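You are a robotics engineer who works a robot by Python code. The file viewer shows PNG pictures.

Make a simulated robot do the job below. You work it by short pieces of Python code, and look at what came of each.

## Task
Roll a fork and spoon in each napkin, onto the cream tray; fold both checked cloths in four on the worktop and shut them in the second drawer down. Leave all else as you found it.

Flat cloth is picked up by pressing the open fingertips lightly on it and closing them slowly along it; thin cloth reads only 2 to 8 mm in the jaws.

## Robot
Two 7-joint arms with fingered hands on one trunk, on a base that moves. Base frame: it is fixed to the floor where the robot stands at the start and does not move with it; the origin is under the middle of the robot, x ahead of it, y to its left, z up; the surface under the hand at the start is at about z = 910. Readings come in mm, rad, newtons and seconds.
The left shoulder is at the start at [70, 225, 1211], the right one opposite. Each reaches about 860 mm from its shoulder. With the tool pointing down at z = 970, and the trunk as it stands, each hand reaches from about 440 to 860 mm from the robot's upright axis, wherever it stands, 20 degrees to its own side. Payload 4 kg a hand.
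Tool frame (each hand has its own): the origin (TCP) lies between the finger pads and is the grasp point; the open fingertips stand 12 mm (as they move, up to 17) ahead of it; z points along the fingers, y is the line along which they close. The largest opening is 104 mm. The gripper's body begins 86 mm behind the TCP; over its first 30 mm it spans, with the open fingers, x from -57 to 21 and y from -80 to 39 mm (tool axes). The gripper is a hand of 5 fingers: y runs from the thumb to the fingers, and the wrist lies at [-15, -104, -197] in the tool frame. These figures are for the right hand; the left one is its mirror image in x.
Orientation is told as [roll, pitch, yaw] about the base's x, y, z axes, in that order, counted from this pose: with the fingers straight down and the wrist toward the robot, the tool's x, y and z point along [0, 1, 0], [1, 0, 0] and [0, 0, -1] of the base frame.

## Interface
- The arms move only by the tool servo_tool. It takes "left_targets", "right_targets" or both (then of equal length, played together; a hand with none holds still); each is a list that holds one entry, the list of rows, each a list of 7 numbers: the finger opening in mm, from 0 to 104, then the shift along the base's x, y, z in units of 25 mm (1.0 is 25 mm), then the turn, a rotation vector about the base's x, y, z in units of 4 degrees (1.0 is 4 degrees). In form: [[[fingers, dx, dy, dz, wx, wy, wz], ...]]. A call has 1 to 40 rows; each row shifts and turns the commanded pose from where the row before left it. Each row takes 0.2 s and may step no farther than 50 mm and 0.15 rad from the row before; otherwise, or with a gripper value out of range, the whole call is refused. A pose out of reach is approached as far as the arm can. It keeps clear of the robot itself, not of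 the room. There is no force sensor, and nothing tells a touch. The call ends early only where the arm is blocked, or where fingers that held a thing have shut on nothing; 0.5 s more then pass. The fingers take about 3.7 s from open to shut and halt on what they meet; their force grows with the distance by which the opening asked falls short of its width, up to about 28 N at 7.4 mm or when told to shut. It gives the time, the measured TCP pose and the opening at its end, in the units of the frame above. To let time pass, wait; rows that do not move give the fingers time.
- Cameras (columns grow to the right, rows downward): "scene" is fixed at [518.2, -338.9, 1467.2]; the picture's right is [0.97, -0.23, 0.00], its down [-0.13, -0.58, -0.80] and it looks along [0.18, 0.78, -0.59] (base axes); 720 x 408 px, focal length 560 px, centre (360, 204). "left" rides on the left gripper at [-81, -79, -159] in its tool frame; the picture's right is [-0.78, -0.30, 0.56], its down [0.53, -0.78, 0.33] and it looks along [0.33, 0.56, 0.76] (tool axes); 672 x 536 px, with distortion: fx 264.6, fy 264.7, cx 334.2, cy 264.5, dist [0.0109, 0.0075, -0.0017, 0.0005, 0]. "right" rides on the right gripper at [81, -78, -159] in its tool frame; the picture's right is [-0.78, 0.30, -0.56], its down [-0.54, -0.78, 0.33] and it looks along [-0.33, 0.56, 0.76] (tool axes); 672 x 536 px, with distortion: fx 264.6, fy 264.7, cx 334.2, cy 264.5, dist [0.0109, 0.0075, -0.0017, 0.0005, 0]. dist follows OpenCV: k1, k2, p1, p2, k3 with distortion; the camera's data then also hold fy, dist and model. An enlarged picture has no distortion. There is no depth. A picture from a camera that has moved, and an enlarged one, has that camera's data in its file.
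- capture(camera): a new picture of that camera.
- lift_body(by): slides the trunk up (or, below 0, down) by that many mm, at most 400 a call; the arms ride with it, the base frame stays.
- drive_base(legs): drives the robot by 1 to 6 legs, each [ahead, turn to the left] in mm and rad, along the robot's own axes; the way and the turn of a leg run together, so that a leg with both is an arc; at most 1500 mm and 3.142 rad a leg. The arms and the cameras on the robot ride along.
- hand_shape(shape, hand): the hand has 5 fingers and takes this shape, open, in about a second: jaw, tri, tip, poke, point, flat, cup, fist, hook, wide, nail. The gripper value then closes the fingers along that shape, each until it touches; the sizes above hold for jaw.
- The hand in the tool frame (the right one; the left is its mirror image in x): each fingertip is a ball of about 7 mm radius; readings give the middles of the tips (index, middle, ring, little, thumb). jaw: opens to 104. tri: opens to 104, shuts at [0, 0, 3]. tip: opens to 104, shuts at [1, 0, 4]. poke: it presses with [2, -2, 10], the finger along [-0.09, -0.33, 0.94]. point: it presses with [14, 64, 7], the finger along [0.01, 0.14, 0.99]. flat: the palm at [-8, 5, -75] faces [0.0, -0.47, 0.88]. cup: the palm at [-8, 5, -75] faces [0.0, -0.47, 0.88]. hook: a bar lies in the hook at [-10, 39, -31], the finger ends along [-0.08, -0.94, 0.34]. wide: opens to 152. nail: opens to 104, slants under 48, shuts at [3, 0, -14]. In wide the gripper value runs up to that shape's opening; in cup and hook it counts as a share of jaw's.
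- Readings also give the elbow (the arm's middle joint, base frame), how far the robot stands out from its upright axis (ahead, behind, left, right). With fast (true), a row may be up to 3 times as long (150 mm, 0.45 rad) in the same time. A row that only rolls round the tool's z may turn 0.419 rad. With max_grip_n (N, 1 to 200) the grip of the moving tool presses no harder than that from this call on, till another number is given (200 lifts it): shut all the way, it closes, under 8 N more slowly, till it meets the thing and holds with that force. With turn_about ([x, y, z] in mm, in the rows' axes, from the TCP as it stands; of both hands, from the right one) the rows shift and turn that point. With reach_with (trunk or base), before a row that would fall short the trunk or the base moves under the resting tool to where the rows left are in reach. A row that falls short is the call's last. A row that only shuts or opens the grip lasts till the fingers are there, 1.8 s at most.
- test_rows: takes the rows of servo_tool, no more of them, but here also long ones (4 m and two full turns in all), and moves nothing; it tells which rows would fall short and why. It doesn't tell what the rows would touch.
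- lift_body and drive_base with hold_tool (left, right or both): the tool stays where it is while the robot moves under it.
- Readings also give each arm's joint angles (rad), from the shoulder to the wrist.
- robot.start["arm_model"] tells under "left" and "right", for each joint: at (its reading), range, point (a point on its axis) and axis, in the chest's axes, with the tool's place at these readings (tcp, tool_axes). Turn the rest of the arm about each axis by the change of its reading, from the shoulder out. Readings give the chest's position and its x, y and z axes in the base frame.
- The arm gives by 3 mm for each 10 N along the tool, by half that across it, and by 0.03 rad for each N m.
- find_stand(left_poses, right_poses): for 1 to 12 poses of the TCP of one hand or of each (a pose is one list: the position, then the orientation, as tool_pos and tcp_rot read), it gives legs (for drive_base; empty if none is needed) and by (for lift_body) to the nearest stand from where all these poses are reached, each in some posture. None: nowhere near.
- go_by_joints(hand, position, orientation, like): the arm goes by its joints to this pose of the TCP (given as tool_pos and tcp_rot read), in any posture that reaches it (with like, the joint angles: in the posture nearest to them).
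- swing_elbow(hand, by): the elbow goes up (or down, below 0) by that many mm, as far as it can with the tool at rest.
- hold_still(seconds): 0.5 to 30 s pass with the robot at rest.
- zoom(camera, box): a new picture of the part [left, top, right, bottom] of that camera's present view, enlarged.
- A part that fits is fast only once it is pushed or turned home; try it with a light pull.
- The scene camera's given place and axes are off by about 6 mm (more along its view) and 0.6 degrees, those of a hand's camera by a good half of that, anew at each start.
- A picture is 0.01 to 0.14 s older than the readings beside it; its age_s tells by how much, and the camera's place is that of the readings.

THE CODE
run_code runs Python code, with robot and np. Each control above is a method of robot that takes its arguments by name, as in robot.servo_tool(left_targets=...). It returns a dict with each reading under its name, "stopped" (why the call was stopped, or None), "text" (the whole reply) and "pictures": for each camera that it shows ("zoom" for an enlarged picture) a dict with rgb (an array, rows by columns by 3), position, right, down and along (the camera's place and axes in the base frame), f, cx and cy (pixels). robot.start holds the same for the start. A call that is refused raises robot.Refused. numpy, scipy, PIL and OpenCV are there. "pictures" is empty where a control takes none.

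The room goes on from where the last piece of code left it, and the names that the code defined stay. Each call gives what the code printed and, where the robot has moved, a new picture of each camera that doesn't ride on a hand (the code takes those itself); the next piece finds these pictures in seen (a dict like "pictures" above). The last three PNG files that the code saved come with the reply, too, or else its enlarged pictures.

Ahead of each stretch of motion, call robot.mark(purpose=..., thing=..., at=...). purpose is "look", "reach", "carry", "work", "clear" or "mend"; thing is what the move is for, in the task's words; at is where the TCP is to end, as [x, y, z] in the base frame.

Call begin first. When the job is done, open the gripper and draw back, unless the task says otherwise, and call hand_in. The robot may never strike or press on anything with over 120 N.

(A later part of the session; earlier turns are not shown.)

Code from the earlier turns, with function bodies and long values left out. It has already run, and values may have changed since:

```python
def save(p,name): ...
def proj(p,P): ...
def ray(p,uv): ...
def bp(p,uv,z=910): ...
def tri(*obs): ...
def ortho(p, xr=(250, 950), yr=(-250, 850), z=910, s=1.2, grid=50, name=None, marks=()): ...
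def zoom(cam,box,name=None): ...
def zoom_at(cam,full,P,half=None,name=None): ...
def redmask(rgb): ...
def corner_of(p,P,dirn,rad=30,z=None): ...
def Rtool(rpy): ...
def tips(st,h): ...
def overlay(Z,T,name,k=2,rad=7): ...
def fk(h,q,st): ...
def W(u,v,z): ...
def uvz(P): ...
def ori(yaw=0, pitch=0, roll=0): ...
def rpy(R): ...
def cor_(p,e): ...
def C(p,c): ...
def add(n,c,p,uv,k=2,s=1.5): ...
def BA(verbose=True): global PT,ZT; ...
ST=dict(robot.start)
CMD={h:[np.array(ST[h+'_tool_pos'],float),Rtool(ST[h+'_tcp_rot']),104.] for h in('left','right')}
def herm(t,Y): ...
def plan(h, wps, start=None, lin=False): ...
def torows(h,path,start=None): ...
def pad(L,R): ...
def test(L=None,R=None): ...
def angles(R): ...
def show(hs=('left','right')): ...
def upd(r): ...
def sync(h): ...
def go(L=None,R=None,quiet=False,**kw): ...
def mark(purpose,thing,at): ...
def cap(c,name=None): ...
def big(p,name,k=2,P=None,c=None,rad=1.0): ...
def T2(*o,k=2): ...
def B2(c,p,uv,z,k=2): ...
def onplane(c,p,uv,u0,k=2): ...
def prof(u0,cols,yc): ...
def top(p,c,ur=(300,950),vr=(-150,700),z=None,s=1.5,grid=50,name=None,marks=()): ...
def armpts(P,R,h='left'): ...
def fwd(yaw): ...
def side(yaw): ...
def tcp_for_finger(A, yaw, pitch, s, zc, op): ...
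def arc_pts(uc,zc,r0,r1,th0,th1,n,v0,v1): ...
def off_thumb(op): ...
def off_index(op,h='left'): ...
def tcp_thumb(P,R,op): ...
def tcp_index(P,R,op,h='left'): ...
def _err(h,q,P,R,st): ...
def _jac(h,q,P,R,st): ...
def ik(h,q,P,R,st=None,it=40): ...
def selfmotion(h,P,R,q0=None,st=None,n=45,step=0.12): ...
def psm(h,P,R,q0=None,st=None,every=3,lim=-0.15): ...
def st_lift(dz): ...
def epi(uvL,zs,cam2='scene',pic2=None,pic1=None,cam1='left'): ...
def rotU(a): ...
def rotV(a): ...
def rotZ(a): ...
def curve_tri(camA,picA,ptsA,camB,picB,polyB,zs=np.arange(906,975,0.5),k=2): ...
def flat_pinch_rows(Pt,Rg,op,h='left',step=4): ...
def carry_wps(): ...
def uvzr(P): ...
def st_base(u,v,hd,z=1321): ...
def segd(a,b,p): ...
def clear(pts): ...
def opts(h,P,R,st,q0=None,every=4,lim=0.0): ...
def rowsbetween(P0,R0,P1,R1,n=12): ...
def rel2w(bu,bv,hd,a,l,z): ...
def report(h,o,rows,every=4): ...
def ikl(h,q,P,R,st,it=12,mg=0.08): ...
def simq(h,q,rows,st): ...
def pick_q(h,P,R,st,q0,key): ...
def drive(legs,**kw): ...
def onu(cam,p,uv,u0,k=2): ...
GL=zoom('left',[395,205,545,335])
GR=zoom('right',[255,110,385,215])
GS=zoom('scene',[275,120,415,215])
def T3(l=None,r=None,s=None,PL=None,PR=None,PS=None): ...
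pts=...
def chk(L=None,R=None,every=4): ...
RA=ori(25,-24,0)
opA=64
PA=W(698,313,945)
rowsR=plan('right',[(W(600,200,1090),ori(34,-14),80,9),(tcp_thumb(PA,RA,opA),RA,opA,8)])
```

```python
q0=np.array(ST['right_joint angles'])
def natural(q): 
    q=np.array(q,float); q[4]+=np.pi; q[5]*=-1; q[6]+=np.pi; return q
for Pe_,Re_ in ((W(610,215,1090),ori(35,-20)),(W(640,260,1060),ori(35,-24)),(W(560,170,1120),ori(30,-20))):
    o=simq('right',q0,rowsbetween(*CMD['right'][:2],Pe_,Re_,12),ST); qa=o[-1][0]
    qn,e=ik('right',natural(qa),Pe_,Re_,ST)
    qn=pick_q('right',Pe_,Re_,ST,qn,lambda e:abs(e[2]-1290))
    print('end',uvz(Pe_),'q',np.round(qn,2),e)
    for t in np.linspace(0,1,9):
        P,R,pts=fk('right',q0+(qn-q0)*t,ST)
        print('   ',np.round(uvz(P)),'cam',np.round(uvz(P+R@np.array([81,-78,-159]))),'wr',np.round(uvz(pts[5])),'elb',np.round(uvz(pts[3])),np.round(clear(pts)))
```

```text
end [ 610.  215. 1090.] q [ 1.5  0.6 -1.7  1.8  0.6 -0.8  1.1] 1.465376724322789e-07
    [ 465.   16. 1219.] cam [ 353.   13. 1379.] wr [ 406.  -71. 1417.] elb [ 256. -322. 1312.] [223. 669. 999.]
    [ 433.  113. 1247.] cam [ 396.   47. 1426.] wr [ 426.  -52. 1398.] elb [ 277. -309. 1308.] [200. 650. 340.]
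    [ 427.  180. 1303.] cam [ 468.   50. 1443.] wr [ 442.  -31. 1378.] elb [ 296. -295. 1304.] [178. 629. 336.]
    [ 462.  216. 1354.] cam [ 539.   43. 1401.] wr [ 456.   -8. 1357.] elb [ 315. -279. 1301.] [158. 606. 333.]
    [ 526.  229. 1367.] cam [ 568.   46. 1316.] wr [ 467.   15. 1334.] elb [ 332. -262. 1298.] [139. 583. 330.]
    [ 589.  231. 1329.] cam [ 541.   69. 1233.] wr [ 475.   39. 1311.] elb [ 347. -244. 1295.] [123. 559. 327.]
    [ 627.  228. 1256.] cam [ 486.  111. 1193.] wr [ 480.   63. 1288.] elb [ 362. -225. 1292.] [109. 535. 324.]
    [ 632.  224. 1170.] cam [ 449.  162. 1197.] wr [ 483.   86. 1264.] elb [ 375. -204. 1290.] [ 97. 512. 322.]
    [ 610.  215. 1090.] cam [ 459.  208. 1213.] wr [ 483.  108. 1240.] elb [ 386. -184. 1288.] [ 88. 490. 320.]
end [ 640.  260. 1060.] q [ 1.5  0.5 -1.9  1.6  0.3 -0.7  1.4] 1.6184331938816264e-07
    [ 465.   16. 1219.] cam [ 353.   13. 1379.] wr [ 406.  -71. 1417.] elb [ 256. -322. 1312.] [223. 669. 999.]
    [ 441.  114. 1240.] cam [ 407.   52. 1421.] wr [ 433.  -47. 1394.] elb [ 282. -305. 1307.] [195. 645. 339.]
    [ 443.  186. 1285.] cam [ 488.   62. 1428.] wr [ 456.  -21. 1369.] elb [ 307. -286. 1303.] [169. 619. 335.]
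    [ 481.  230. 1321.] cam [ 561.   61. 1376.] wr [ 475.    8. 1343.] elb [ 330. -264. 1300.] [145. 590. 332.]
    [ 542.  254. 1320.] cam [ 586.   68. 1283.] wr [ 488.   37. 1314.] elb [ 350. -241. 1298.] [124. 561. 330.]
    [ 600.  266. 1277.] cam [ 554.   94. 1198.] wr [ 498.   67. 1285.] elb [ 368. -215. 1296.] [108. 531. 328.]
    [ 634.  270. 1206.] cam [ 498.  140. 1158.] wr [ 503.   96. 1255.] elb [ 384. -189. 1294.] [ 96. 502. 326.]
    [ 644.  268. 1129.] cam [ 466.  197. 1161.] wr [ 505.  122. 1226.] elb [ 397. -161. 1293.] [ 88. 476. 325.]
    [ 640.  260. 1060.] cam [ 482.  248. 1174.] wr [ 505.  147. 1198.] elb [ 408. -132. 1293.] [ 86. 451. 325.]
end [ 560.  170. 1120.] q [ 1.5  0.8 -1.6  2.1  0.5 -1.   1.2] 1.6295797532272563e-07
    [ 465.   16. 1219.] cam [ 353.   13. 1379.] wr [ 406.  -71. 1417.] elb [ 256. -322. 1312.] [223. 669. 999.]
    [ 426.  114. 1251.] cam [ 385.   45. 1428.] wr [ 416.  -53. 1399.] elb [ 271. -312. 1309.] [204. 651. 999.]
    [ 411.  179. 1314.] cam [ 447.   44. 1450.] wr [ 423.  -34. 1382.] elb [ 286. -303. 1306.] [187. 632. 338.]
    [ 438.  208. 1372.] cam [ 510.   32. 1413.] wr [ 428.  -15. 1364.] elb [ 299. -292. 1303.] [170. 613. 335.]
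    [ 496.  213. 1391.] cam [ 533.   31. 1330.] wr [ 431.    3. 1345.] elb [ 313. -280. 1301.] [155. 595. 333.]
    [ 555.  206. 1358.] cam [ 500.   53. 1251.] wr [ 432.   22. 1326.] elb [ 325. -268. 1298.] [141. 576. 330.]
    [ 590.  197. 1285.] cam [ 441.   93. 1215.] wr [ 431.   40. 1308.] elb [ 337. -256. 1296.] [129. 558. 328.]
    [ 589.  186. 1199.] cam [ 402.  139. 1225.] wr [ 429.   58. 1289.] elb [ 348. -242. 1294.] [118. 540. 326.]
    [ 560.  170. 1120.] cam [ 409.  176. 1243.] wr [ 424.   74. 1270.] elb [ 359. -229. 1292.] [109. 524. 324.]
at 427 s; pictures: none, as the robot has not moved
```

```python
PM,RM=W(600,215,1050),ori(50,-30)
rowsM=plan('right',[(W(545,130,1150),ori(50,-16),80,5),(PM,RM,64,6)])
o=simq('right',q0,rowsM,ST); report('right',o,rowsM,2); qa=o[-1][0]
for Pe_,Re_ in ((W(690,300,1015),ori(27,-24)),(W(660,270,1020),ori(35,-26))):
    o2=simq('right',qa,rowsbetween(PM,RM,Pe_,Re_,12),ST)
    qn,e=ik('right',natural(o2[-1][0]),Pe_,Re_,ST)
    qn=pick_q('right',Pe_,Re_,ST,qn,lambda e:abs(e[2]-1265))
    print('end',uvz(Pe_),'q',np.round(qn,2),e)
    for t in np.linspace(0,1,9):
        P,R,pts=fk('right',qa+(qn-qa)*t,ST)
        print('   ',np.round(uvz(P)),'cam',np.round(uvz(P+R@np.array([81,-78,-159]))),'wr',np.round(uvz(pts[5])),'elb',np.round(uvz(pts[3])),np.round(clear(pts)))
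```

```text
tcp [ 488.   48. 1202.] elb [ 275. -310. 1300.] wr [ 420.  -51. 1391.] q [ 1.4  1.1 -1.1  2.2 -1.7  1.2 -2.9] m 0.15 j7 e 0.000 gaps [195. 649. 999.]
  tcp [ 529.  107. 1167.] elb [ 306. -282. 1271.] wr [ 447.  -13. 1337.] q [ 1.3  1.  -1.2  2.1 -1.9  1.  -2.8] m 0.20 j7 e 0.000 gaps [138. 611. 303.]
  tcp [ 557.  149. 1132.] elb [ 322. -259. 1241.] wr [ 464.   14. 1285.] q [ 1.2  0.9 -1.2  2.  -2.1  0.8 -2.7] m 0.25 j7 e 0.000 gaps [ 90. 584. 273.]
  tcp [ 581.  186. 1089.] elb [ 329. -232. 1202.] wr [ 478.   40. 1223.] q [ 1.   0.8 -1.2  1.9 -2.3  0.6 -2.7] m 0.31 j7 e 0.000 gaps [ 39. 558. 234.]
  tcp [ 598.  211. 1055.] elb [ 330. -209. 1171.] wr [ 488.   58. 1176.] q [ 0.9  0.7 -1.2  1.8 -2.5  0.5 -2.7] m 0.33 j7 e 0.000 gaps [  8. 540. 203.]
  tcp [ 600.  215. 1050.] elb [ 329. -206. 1166.] wr [ 490.   61. 1169.] q [ 0.9  0.7 -1.2  1.8 -2.5  0.5 -2.7] m 0.33 j7 e 0.000 gaps [  5. 537. 198.]
end [ 690.  300. 1015.] q [ 1.4  0.2 -1.9  1.3  0.3 -0.7  1.5] 3.9237435354187835e-06
    [ 600.  215. 1050.] cam [ 443.  154. 1149.] wr [ 490.   61. 1169.] elb [ 329. -206. 1166.] [  5. 537. 198.]
    [ 560.  281. 1078.] cam [ 474.  173. 1216.] wr [ 497.   83. 1162.] elb [ 345. -188. 1172.] [  5. 515. 204.]
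    [ 554.  321. 1125.] cam [ 542.  163. 1238.] wr [ 503.  106. 1157.] elb [ 360. -169. 1181.] [  7. 492. 213.]
    [ 583.  337. 1159.] cam [ 603.  148. 1198.] wr [ 509.  127. 1153.] elb [ 374. -151. 1191.] [ 12. 471. 223.]
    [ 630.  337. 1161.] cam [ 617.  147. 1123.] wr [ 514.  146. 1150.] elb [ 386. -132. 1203.] [ 20. 452. 235.]
    [ 670.  328. 1131.] cam [ 582.  170. 1061.] wr [ 520.  164. 1148.] elb [ 397. -113. 1217.] [ 31. 434. 249.]
    [ 691.  318. 1086.] cam [ 530.  215. 1047.] wr [ 526.  180. 1148.] elb [ 406.  -94. 1232.] [ 46. 418. 264.]
    [ 694.  309. 1044.] cam [ 506.  270. 1079.] wr [ 533.  194. 1149.] elb [ 413.  -75. 1248.] [ 61. 404. 280.]
    [ 690.  300. 1015.] cam [ 532.  310. 1129.] wr [ 540.  207. 1153.] elb [ 418.  -56. 1265.] [ 79. 391. 297.]
end [ 660.  270. 1020.] q [ 1.4  0.4 -1.9  1.5  0.2 -0.6  1.5] 7.713280415461493e-07
    [ 600.  215. 1050.] cam [ 443.  154. 1149.] wr [ 490.   61. 1169.] elb [ 329. -206. 1166.] [  5. 537. 198.]
    [ 557.  274. 1078.] cam [ 469.  168. 1216.] wr [ 493.   78. 1165.] elb [ 342. -194. 1174.] [  6. 520. 206.]
    [ 545.  308. 1124.] cam [ 532.  154. 1242.] wr [ 496.   93. 1161.] elb [ 355. -182. 1184.] [  9. 505. 216.]
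    [ 567.  321. 1159.] cam [ 591.  134. 1207.] wr [ 499.  108. 1158.] elb [ 366. -171. 1195.] [ 13. 490. 227.]
    [ 608.  318. 1164.] cam [ 606.  125. 1134.] wr [ 502.  121. 1156.] elb [ 377. -159. 1207.] [ 18. 477. 239.]
    [ 644.  307. 1138.] cam [ 572.  139. 1070.] wr [ 506.  132. 1154.] elb [ 387. -147. 1220.] [ 26. 466. 252.]
    [ 663.  294. 1094.] cam [ 515.  175. 1051.] wr [ 510.  141. 1152.] elb [ 395. -136. 1234.] [ 36. 457. 266.]
    [ 665.  282. 1052.] cam [ 482.  220. 1079.] wr [ 515.  149. 1151.] elb [ 403. -124. 1249.] [ 48. 449. 281.]
    [ 660.  270. 1020.] cam [ 499.  256. 1129.] wr [ 521.  154. 1152.] elb [ 409. -113. 1265.] [ 61. 444. 297.]
at 427 s; pictures: none, as the robot has not moved
```

```python
PM,RM=W(555,150,1140),ori(44,-20)
rowsM=plan('right',[(PM,RM,64,7)])
o=simq('right',q0,rowsM,ST); report('right',o,rowsM,7); qa=o[-1][0]
for Pe_,Re_ in ((W(700,305,1010),ori(27,-24)),):
    qn=np.array([1.4,0.2,-1.9,1.3,0.3,-0.7,1.5]); qn,e=ik('right',qn,Pe_,Re_,ST)
    qn=pick_q('right',Pe_,Re_,ST,qn,lambda e:abs(e[2]-1265))
    print('end',uvz(Pe_),'q',np.round(qn,2),e)
    for t in np.linspace(0,1,9):
        P,R,pts=fk('right',qa+(qn-qa)*t,ST)
        print('   ',np.round(uvz(P)),'cam',np.round(uvz(P+R@np.array([81,-78,-159]))),'wr',np.round(uvz(pts[5])),'elb',np.round(uvz(pts[3])),np.round(clear(pts)))
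print('left hand',uvz(CMD['left'][0]),armpts(*CMD['left'][:2],'left'))
```

```text
tcp [ 555.  150. 1140.] elb [ 324. -257. 1241.] wr [ 446.   24. 1290.] q [ 1.2  0.9 -1.2  2.1 -2.3  0.9 -2.5] m 0.43 j4 e 0.000 gaps [ 97. 574. 273.]
end [ 700.  305. 1010.] q [ 1.4  0.2 -1.9  1.2  0.3 -0.6  1.6] 1.4272143359759534e-05
    [ 555.  150. 1140.] cam [ 407.  120. 1263.] wr [ 446.   24. 1290.] elb [ 324. -257. 1241.] [ 97. 574. 273.]
    [ 515.  229. 1146.] cam [ 451.  146. 1310.] wr [ 468.   49. 1269.] elb [ 343. -234. 1238.] [ 78. 549. 270.]
    [ 509.  286. 1177.] cam [ 529.  147. 1313.] wr [ 486.   74. 1247.] elb [ 360. -210. 1237.] [ 63. 524. 269.]
    [ 542.  319. 1202.] cam [ 596.  140. 1255.] wr [ 501.  100. 1226.] elb [ 376. -184. 1238.] [ 54. 498. 270.]
    [ 596.  333. 1195.] cam [ 611.  141. 1166.] wr [ 513.  126. 1206.] elb [ 389. -157. 1241.] [ 51. 472. 273.]
    [ 647.  334. 1156.] cam [ 575.  164. 1095.] wr [ 524.  150. 1187.] elb [ 401. -130. 1245.] [ 53. 448. 277.]
    [ 679.  327. 1102.] cam [ 526.  210. 1071.] wr [ 533.  172. 1171.] elb [ 409. -101. 1251.] [ 60. 426. 283.]
    [ 694.  317. 1050.] cam [ 509.  269. 1090.] wr [ 542.  193. 1157.] elb [ 415.  -73. 1258.] [ 70. 405. 290.]
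    [ 700.  305. 1010.] cam [ 542.  315. 1124.] wr [ 550.  212. 1148.] elb [ 419.  -44. 1265.] [ 82. 386. 297.]
left hand [ 500.1  446.  1175.2] {'wrist': array([ 322.2,  445. , 1310. ]), 'cam': array([ 370.3,  352.9, 1286.5])}
at 427 s; pictures: none, as the robot has not moved
```

```python
def byjoints(h,P,R,like):
    r=robot.go_by_joints(hand=h,position=[float(x) for x in P],orientation=[float(x) for x in rpy(R)],like=[float(x) for x in like]); upd(r)
    sync(h); print('stopped',r['stopped']); show([h]); return r
mark('reach','green checked cloth, corner',tcp_thumb(W(698,313,918),RA,opA))
go(R=rowsM,max_grip_n=12)
r=byjoints('right',Pe_,Re_,qn)
pr=cap('right'); big(pr,'r.png',2)
```

```text
right uvz [ 552.7  150.3 1140.4] ypr [ 44.  -19.9   0.1] gap 67.9 | err [-2.3  0.3  0.4] [-0.   0.2  0.1] | elbow uvz [ 321.4 -256.3 1238. ] q [1.15, 0.88, -1.17, 2.08, -2.27, 0.87, -2.54]
clock 428.5 base [-24.3, 180.7, 0.221] chest z 1321.6
stopped None
right uvz [ 699.8  305.1 1009.3] ypr [ 26.8 -23.9   0.3] gap 64.4 | err [0. 0. 0.] [0. 0. 0.] | elbow uvz [ 418.2  -40.7 1270. ] q [1.44, 0.18, -1.93, 1.22, 0.32, -0.62, 1.58]
clock 433.5 base [-24.3, 180.7, 0.223] chest z 1320.7
at 433 s; pictures: scene, r.png
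```

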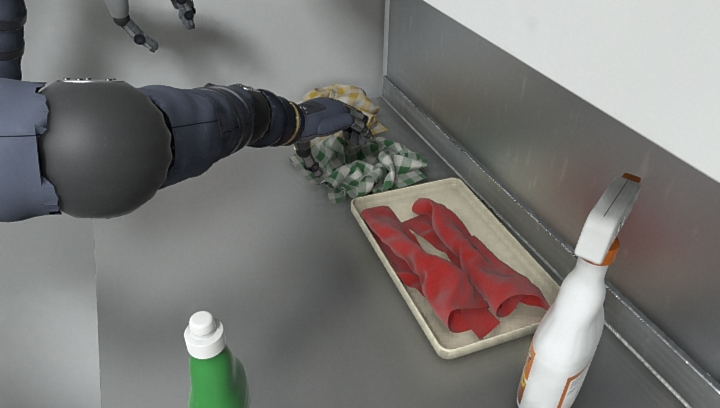

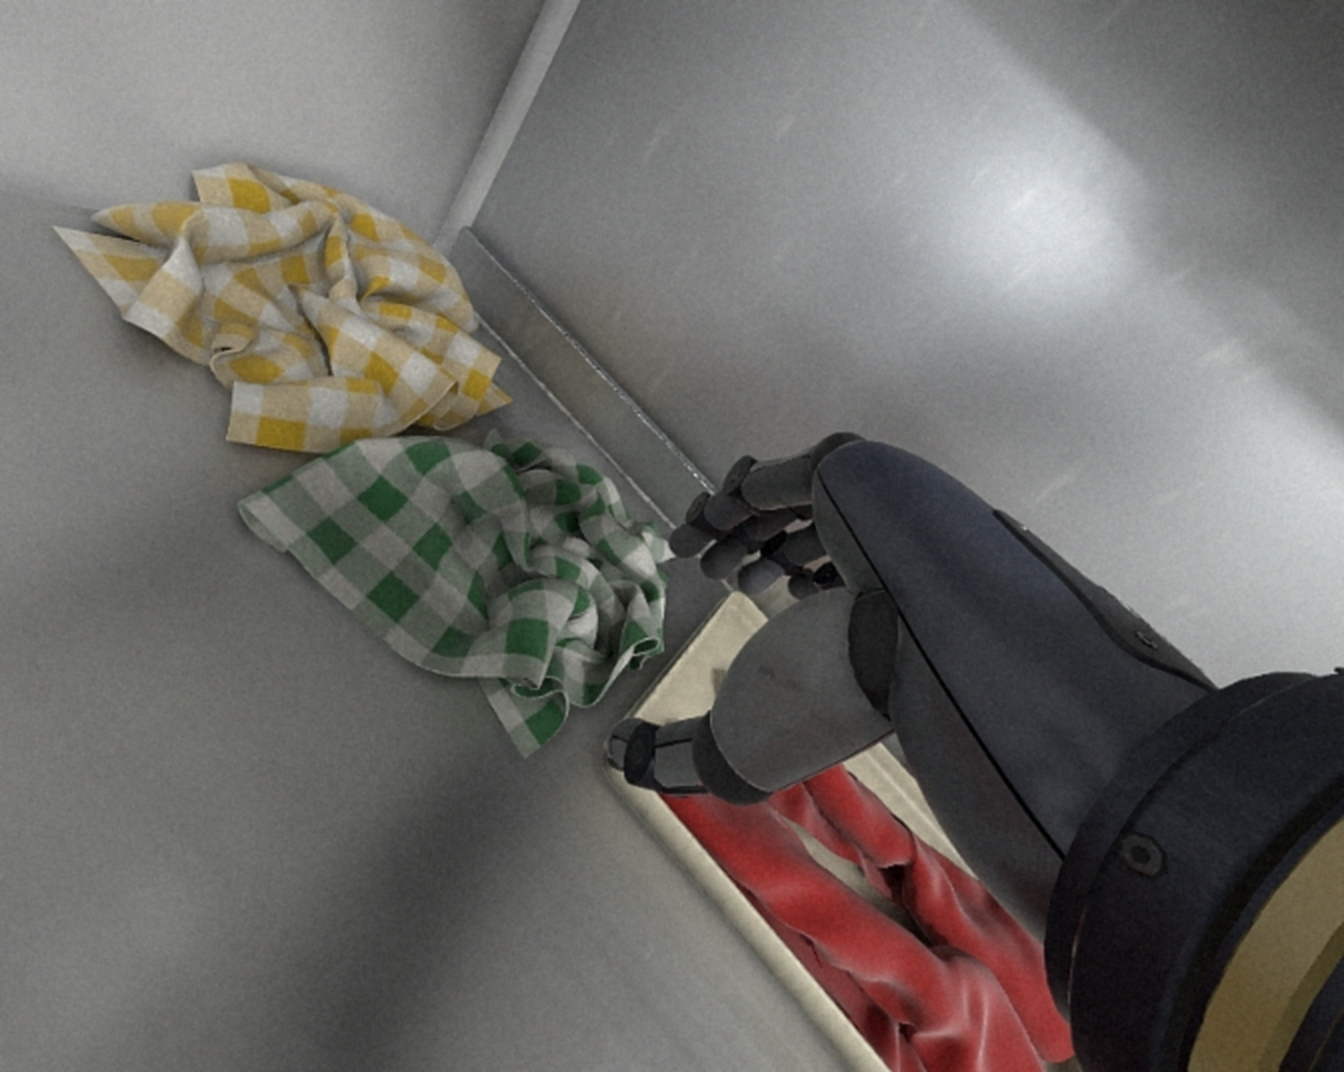

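```python
def tipsuv(h): return np.round([uvz(t) for t in tips(ST,h)],1)
Pt=W(699.5,311.5,918)
rows=plan('right',[(tcp_thumb(W(697,310,940),RA,opA),RA,opA,3),(tcp_thumb(W(699,311.5,925),RA,opA),RA,opA,1),(tcp_thumb(Pt,RA,opA),RA,opA,2)])
chk(R=rows,every=6)
go(R=rows); print(tipsuv('right'))
zr=zoom('right',[200,270,400,430]); big(zr,'zr.png',2)
zl=zoom('left',[440,210,580,330]); big(zl,'zl.png',2)
```

```text
right
  tcp [732. 326. 937.] elb [ 398.   27. 1213.] wr [ 579.  239. 1075.] q [ 1.3 -0.  -1.9  0.8  0.2 -0.4  1.6] m 0.36 j2 e 0.000 gaps [ 88. 359. 245.]
right uvz [730.8 326.4 939. ] ypr [ 25.1 -23.9   0. ] gap 63.2 | err [-0.7 -0.   2. ] [-0.1  0.1  0.1] | elbow uvz [ 397.2   24.4 1210. ] q [1.24, -0.03, -1.88, 0.75, 0.24, -0.44, 1.54]
clock 434.9 base [-24.3, 180.7, 0.223] chest z 1322.4
[[762.3 348.3 951.3]
 [769.2 332.6 951.1]
 [775.4 317.8 955.6]
 [778.6 301.3 968.7]
 [699.9 312.4 921.2]]
at 435 s; pictures: scene, zr.png, zl.png
```

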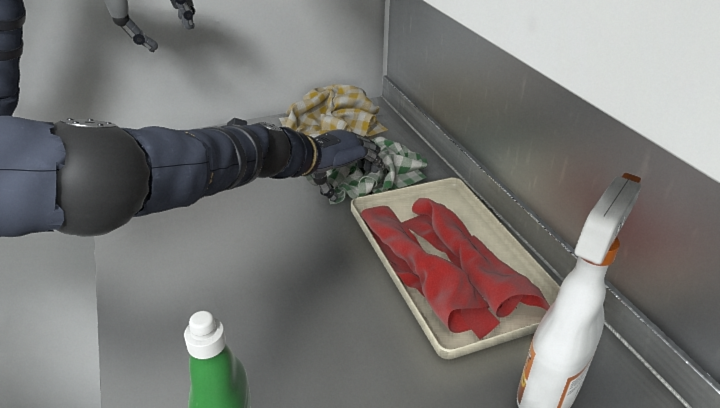

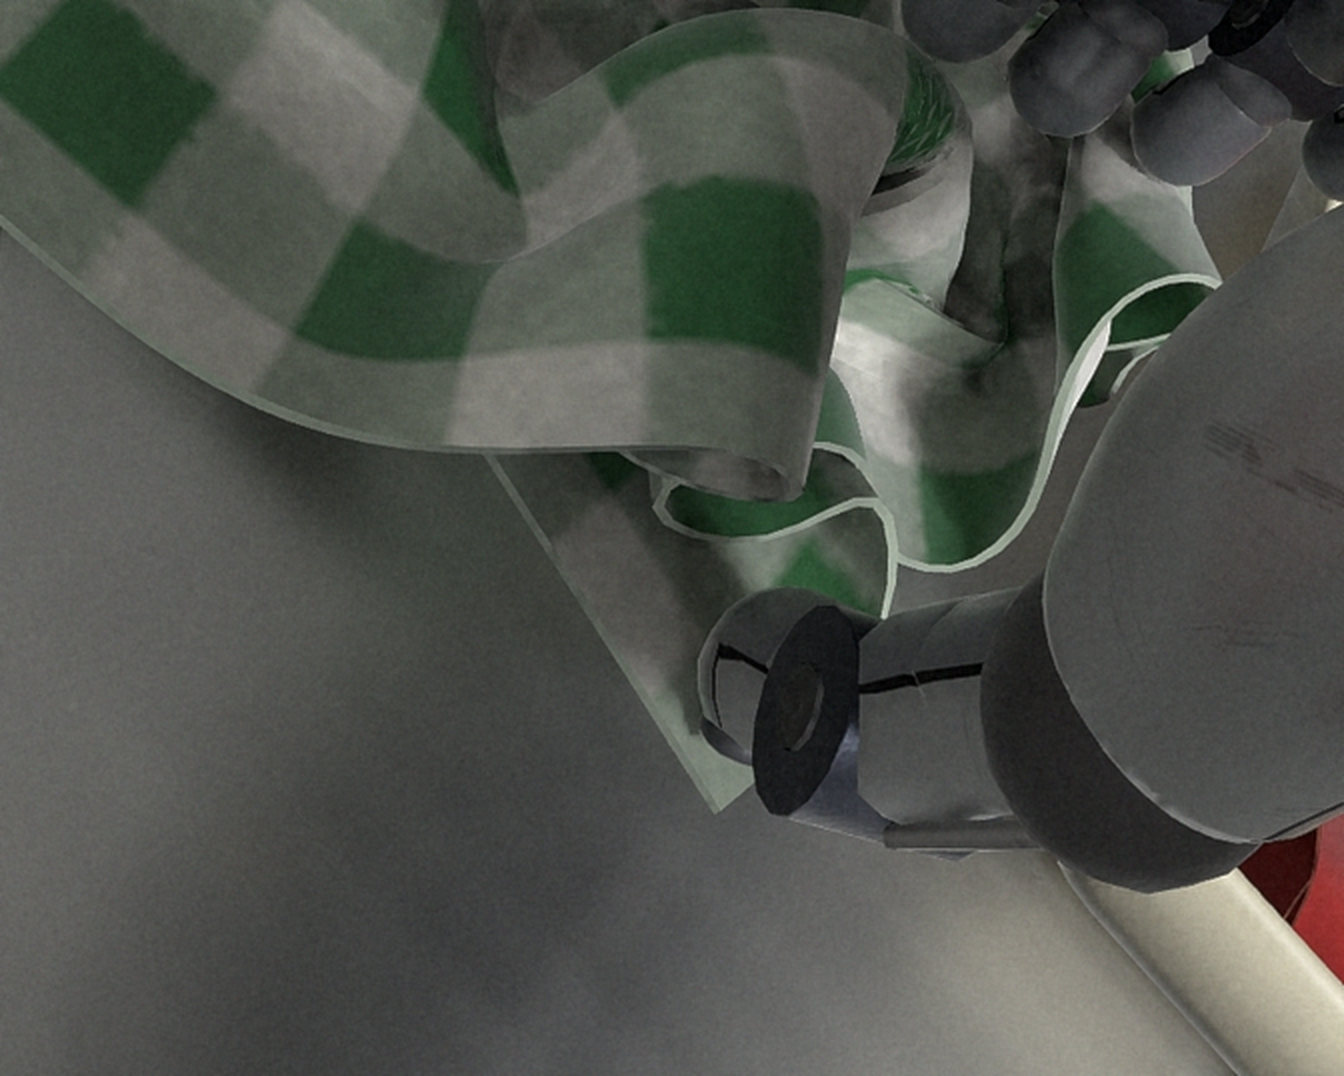

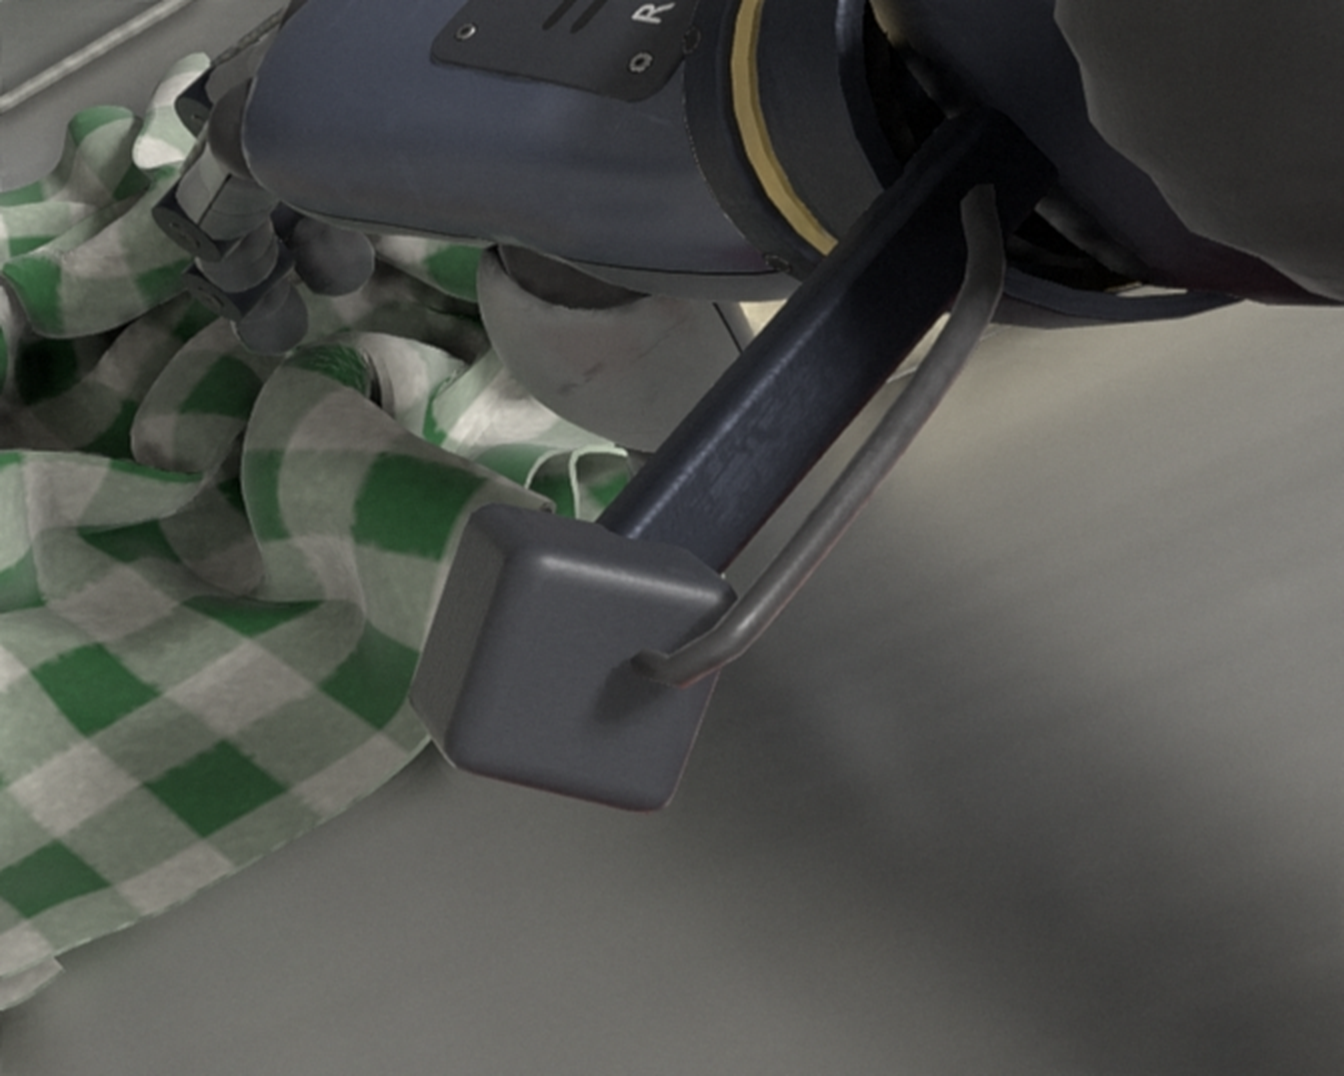

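```python
mark('work','green checked cloth, corner',tcp_thumb(W(630,268,918),RA,opA))
Pt=W(630,268,918)
rows=plan('right',[(tcp_thumb(Pt,RA,opA),RA,opA,7)])
go(R=rows); print(tipsuv('right'))
pr=cap('right'); big(pr,'r.png',2)
top(pr,'right',(580,820),(220,500),z=913,s=3.5,grid=50,name='tr.png')
```

```text
right uvz [662.  284.  939.4] ypr [ 25.2 -24.    0. ] gap 64.6 | err [-0.   1.   2.4] [ 0.  -0.   0.2] | elbow uvz [ 401.2  -63.8 1209. ] q [1.23, 0.24, -1.85, 1.29, 0.06, -0.72, 1.65]
clock 436.8 base [-24.3, 180.7, 0.223] chest z 1321.9
[[693.5 305.9 951.8]
 [700.4 290.2 951.6]
 [706.7 275.4 956.1]
 [709.8 258.9 969.1]
 [630.1 268.8 919.7]]
at 437 s; pictures: scene, r.png, tr.png
```

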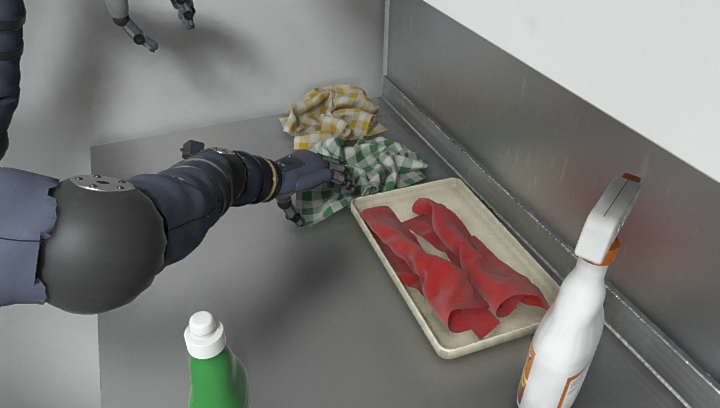

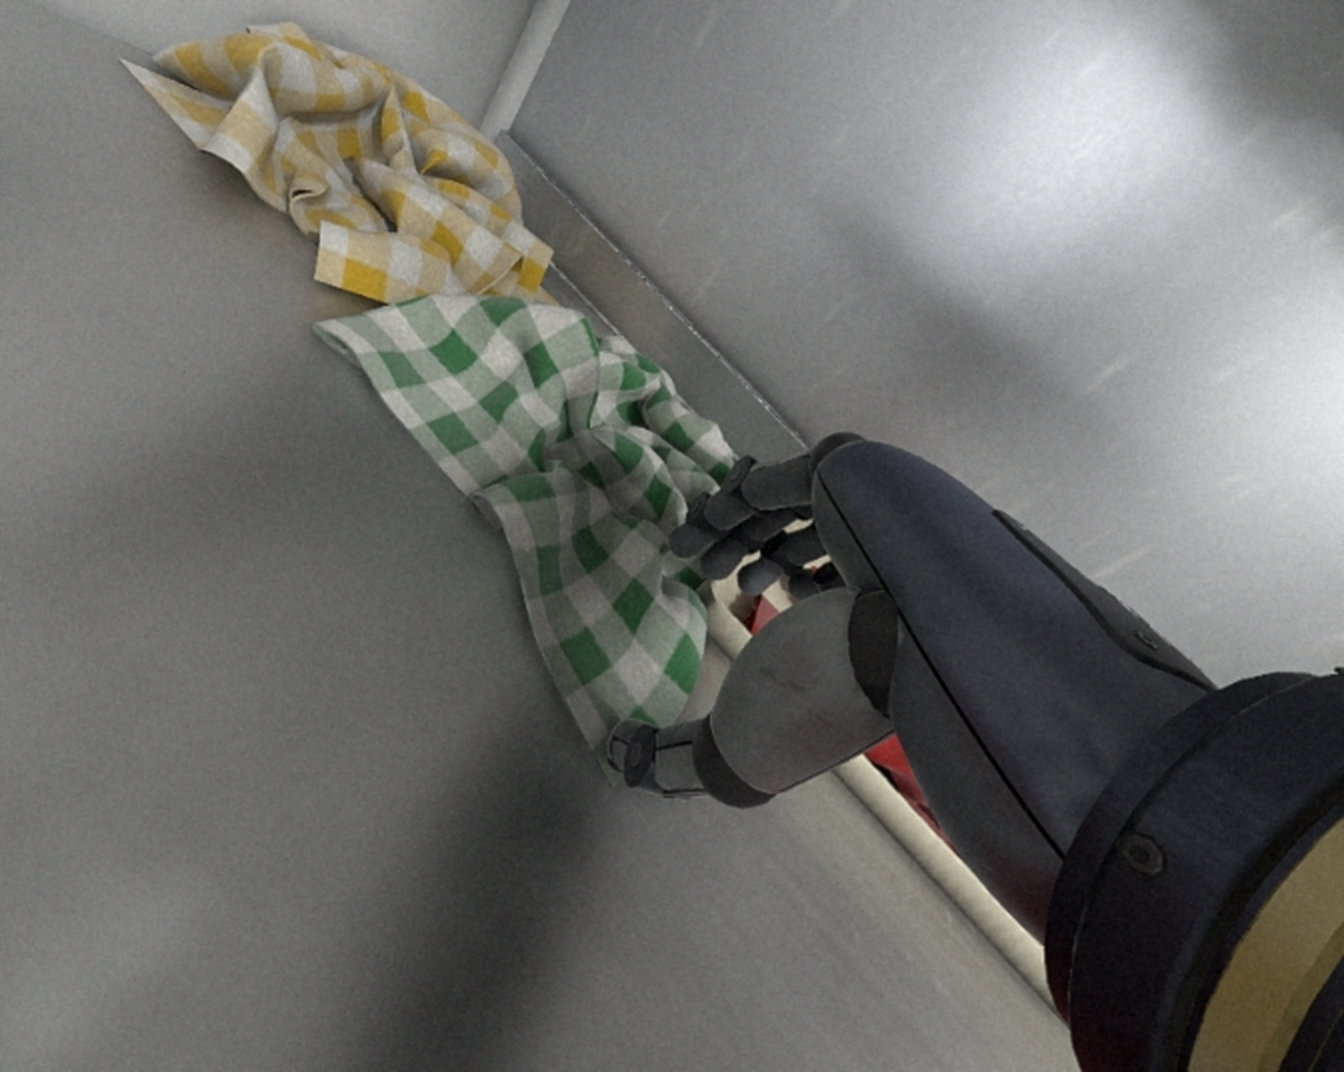

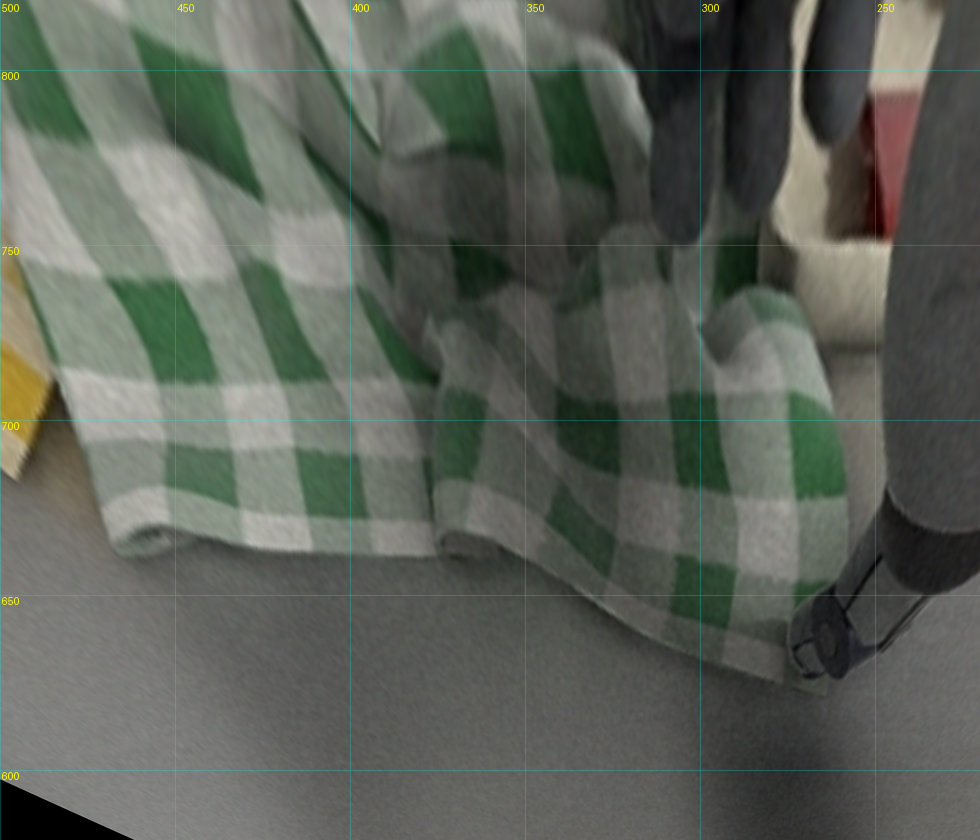

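```python
def thumb_path(h,wps):
    # wps: (thumb point, R, opening, rows); the thumb's tip follows straight lines
    P,R,g=CMD[h]; T=P+R@off_thumb(g)
    rows=plan(h,wps,start=(T,R,g))
    return [(tcp_thumb(t,r,o),r,o) for t,r,o in rows]
Pt=W(575,212,918); RA2=ori(22,-12,0)
rows=thumb_path('right',[(Pt,RA2,42,8)])
chk(R=rows,every=4)
go(R=rows); print(tipsuv('right'))
pr=cap('right'); big(pr,'r.png',2)
top(pr,'right',(530,790),(170,490),z=913,s=3.5,grid=50,name='tr.png')
```

```text
right
  tcp [632. 253. 932.] elb [ 401.  -90. 1221.] wr [ 491.  175. 1087.] q [ 1.3  0.3 -1.9  1.4  0.2 -0.8  1.6] m 0.68 j3 e 0.000 gaps [ 35. 423. 253.]
  tcp [601. 222. 927.] elb [ 399. -115. 1234.] wr [ 474.  155. 1098.] q [ 1.3  0.4 -1.9  1.6  0.3 -0.9  1.6] m 0.65 j3 e 0.000 gaps [ 34. 443. 266.]
right uvz [600.7 223.  929.1] ypr [ 22.1 -12.2  -0.3] gap 41.2 | err [-0.   0.6  2.1] [-0.1 -0.3  0. ] | elbow uvz [ 399.7 -115.  1234. ] q [1.31, 0.4, -1.92, 1.58, 0.32, -0.87, 1.56]
clock 438.8 base [-24.3, 180.7, 0.223] chest z 1320.9
[[624.7 239.5 930.6]
 [631.2 222.9 931.2]
 [638.1 208.  936.1]
 [641.5 193.4 948. ]
 [575.7 213.8 920.1]]
at 439 s; pictures: scene, r.png, tr.png
```

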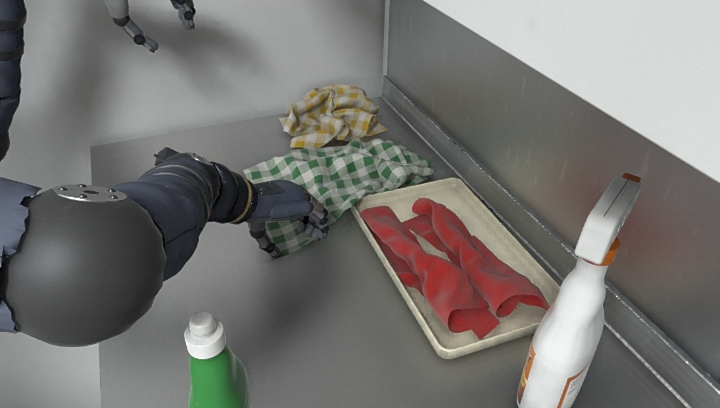

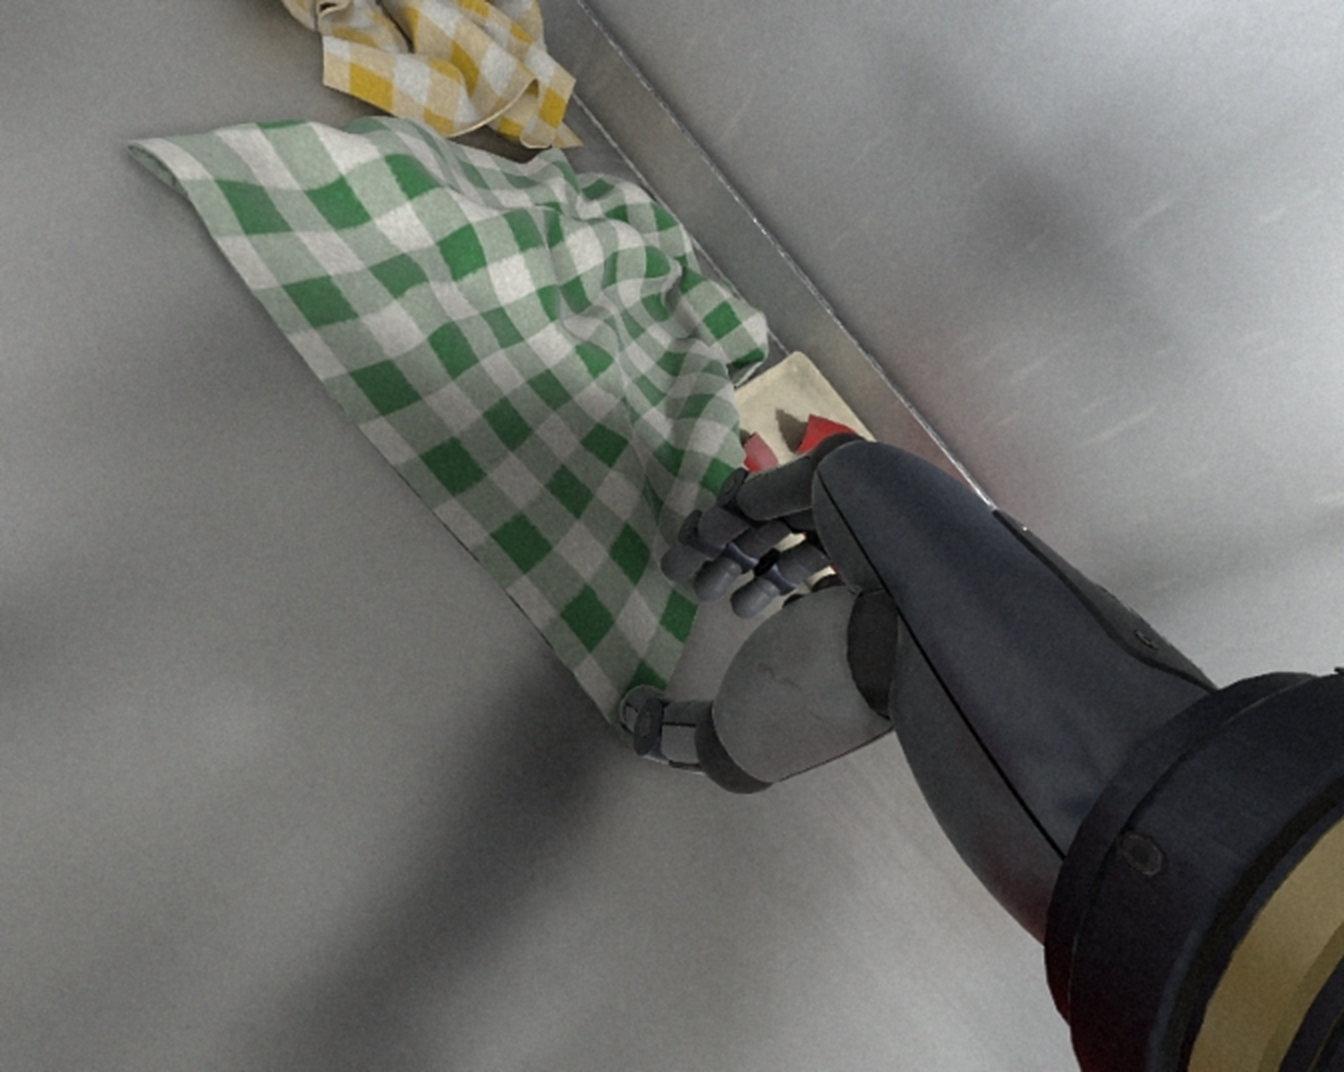

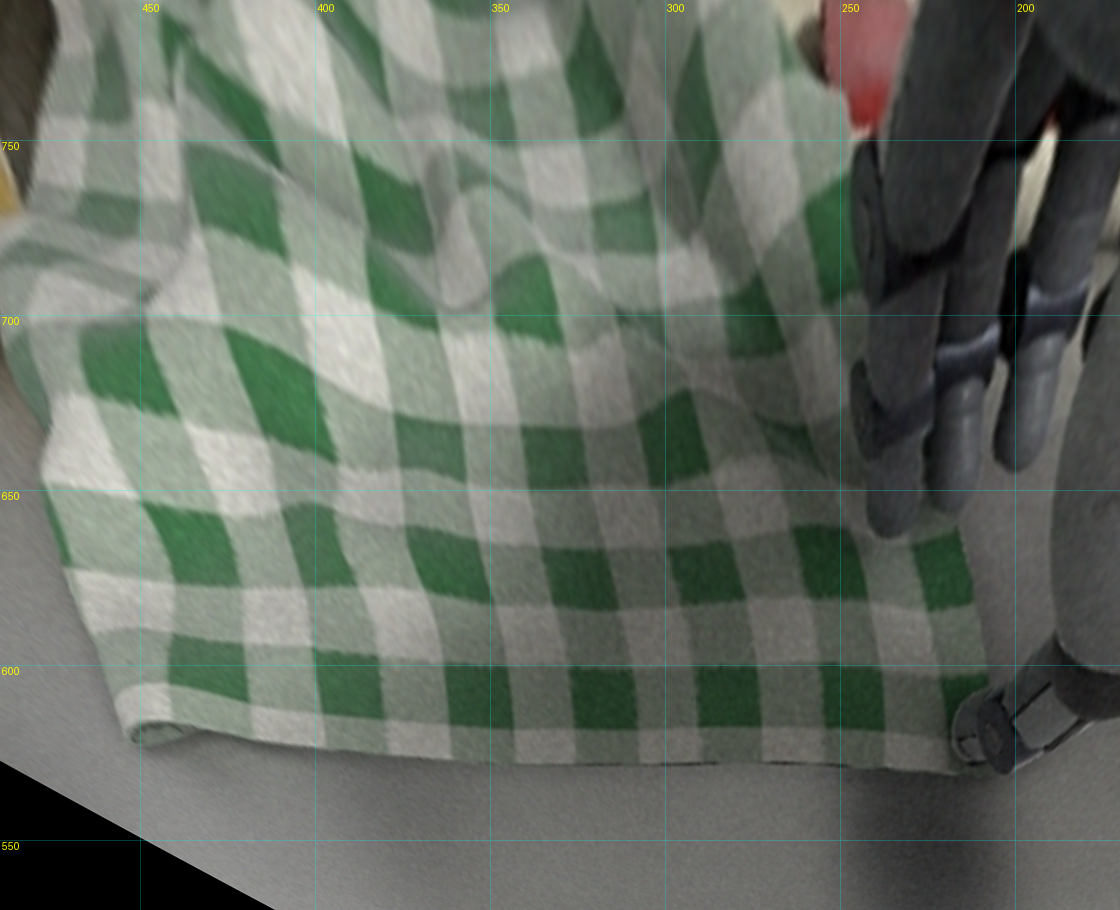

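```python
RgR=ori(20,0.5,0); op=38
Pt=W(575,212,917.8)
mark('reach','green checked cloth, corner',tcp_thumb(Pt,RgR,0))
go(R=thumb_path('right',[(Pt,RgR,op,3)])); print(tipsuv('right'))
go(R=flat_pinch_rows(Pt,RgR,op)[1:],max_grip_n=12); print(tipsuv('right'))
zr=zoom('right',[220,220,420,400]); big(zr,'zr.png',2)
zs=zoom('scene',[220,170,380,280]); big(zs,'zs.png',2)
```

```text
right uvz [600.7 221.2 922.4] ypr [20.3  0.5 -0.1] gap 31.5 | err [ 0.3 -0.1  1.8] [-0.1 -0.   0.3] | elbow uvz [ 411.2  -88.2 1260. ] q [1.4, 0.32, -1.96, 1.44, 0.75, -0.83, 1.34]
clock 440.1 base [-24.3, 180.7, 0.223] chest z 1322.0
[[617.6 233.4 919.7]
 [626.  218.8 919.7]
 [628.8 203.  921.9]
 [636.3 188.1 933.9]
 [585.1 215.3 920.3]]
right uvz [584.2 215.7 924.3] ypr [20.3  0.5 -0.1] gap 7.4 | err [-0.2  0.2  0.4] [-0.1 -0.   0.3] | elbow uvz [ 409.7 -100.1 1260. ] q [1.4, 0.35, -1.96, 1.52, 0.71, -0.87, 1.38]
clock 442.8 base [-24.3, 180.7, 0.223] chest z 1322.0
[[591.2 224.7 920.2]
 [596.9 208.7 921. ]
 [599.4 193.2 924. ]
 [608.  178.5 936.5]
 [580.9 215.2 923.9]]
at 443 s; pictures: scene, zr.png, zs.png
```

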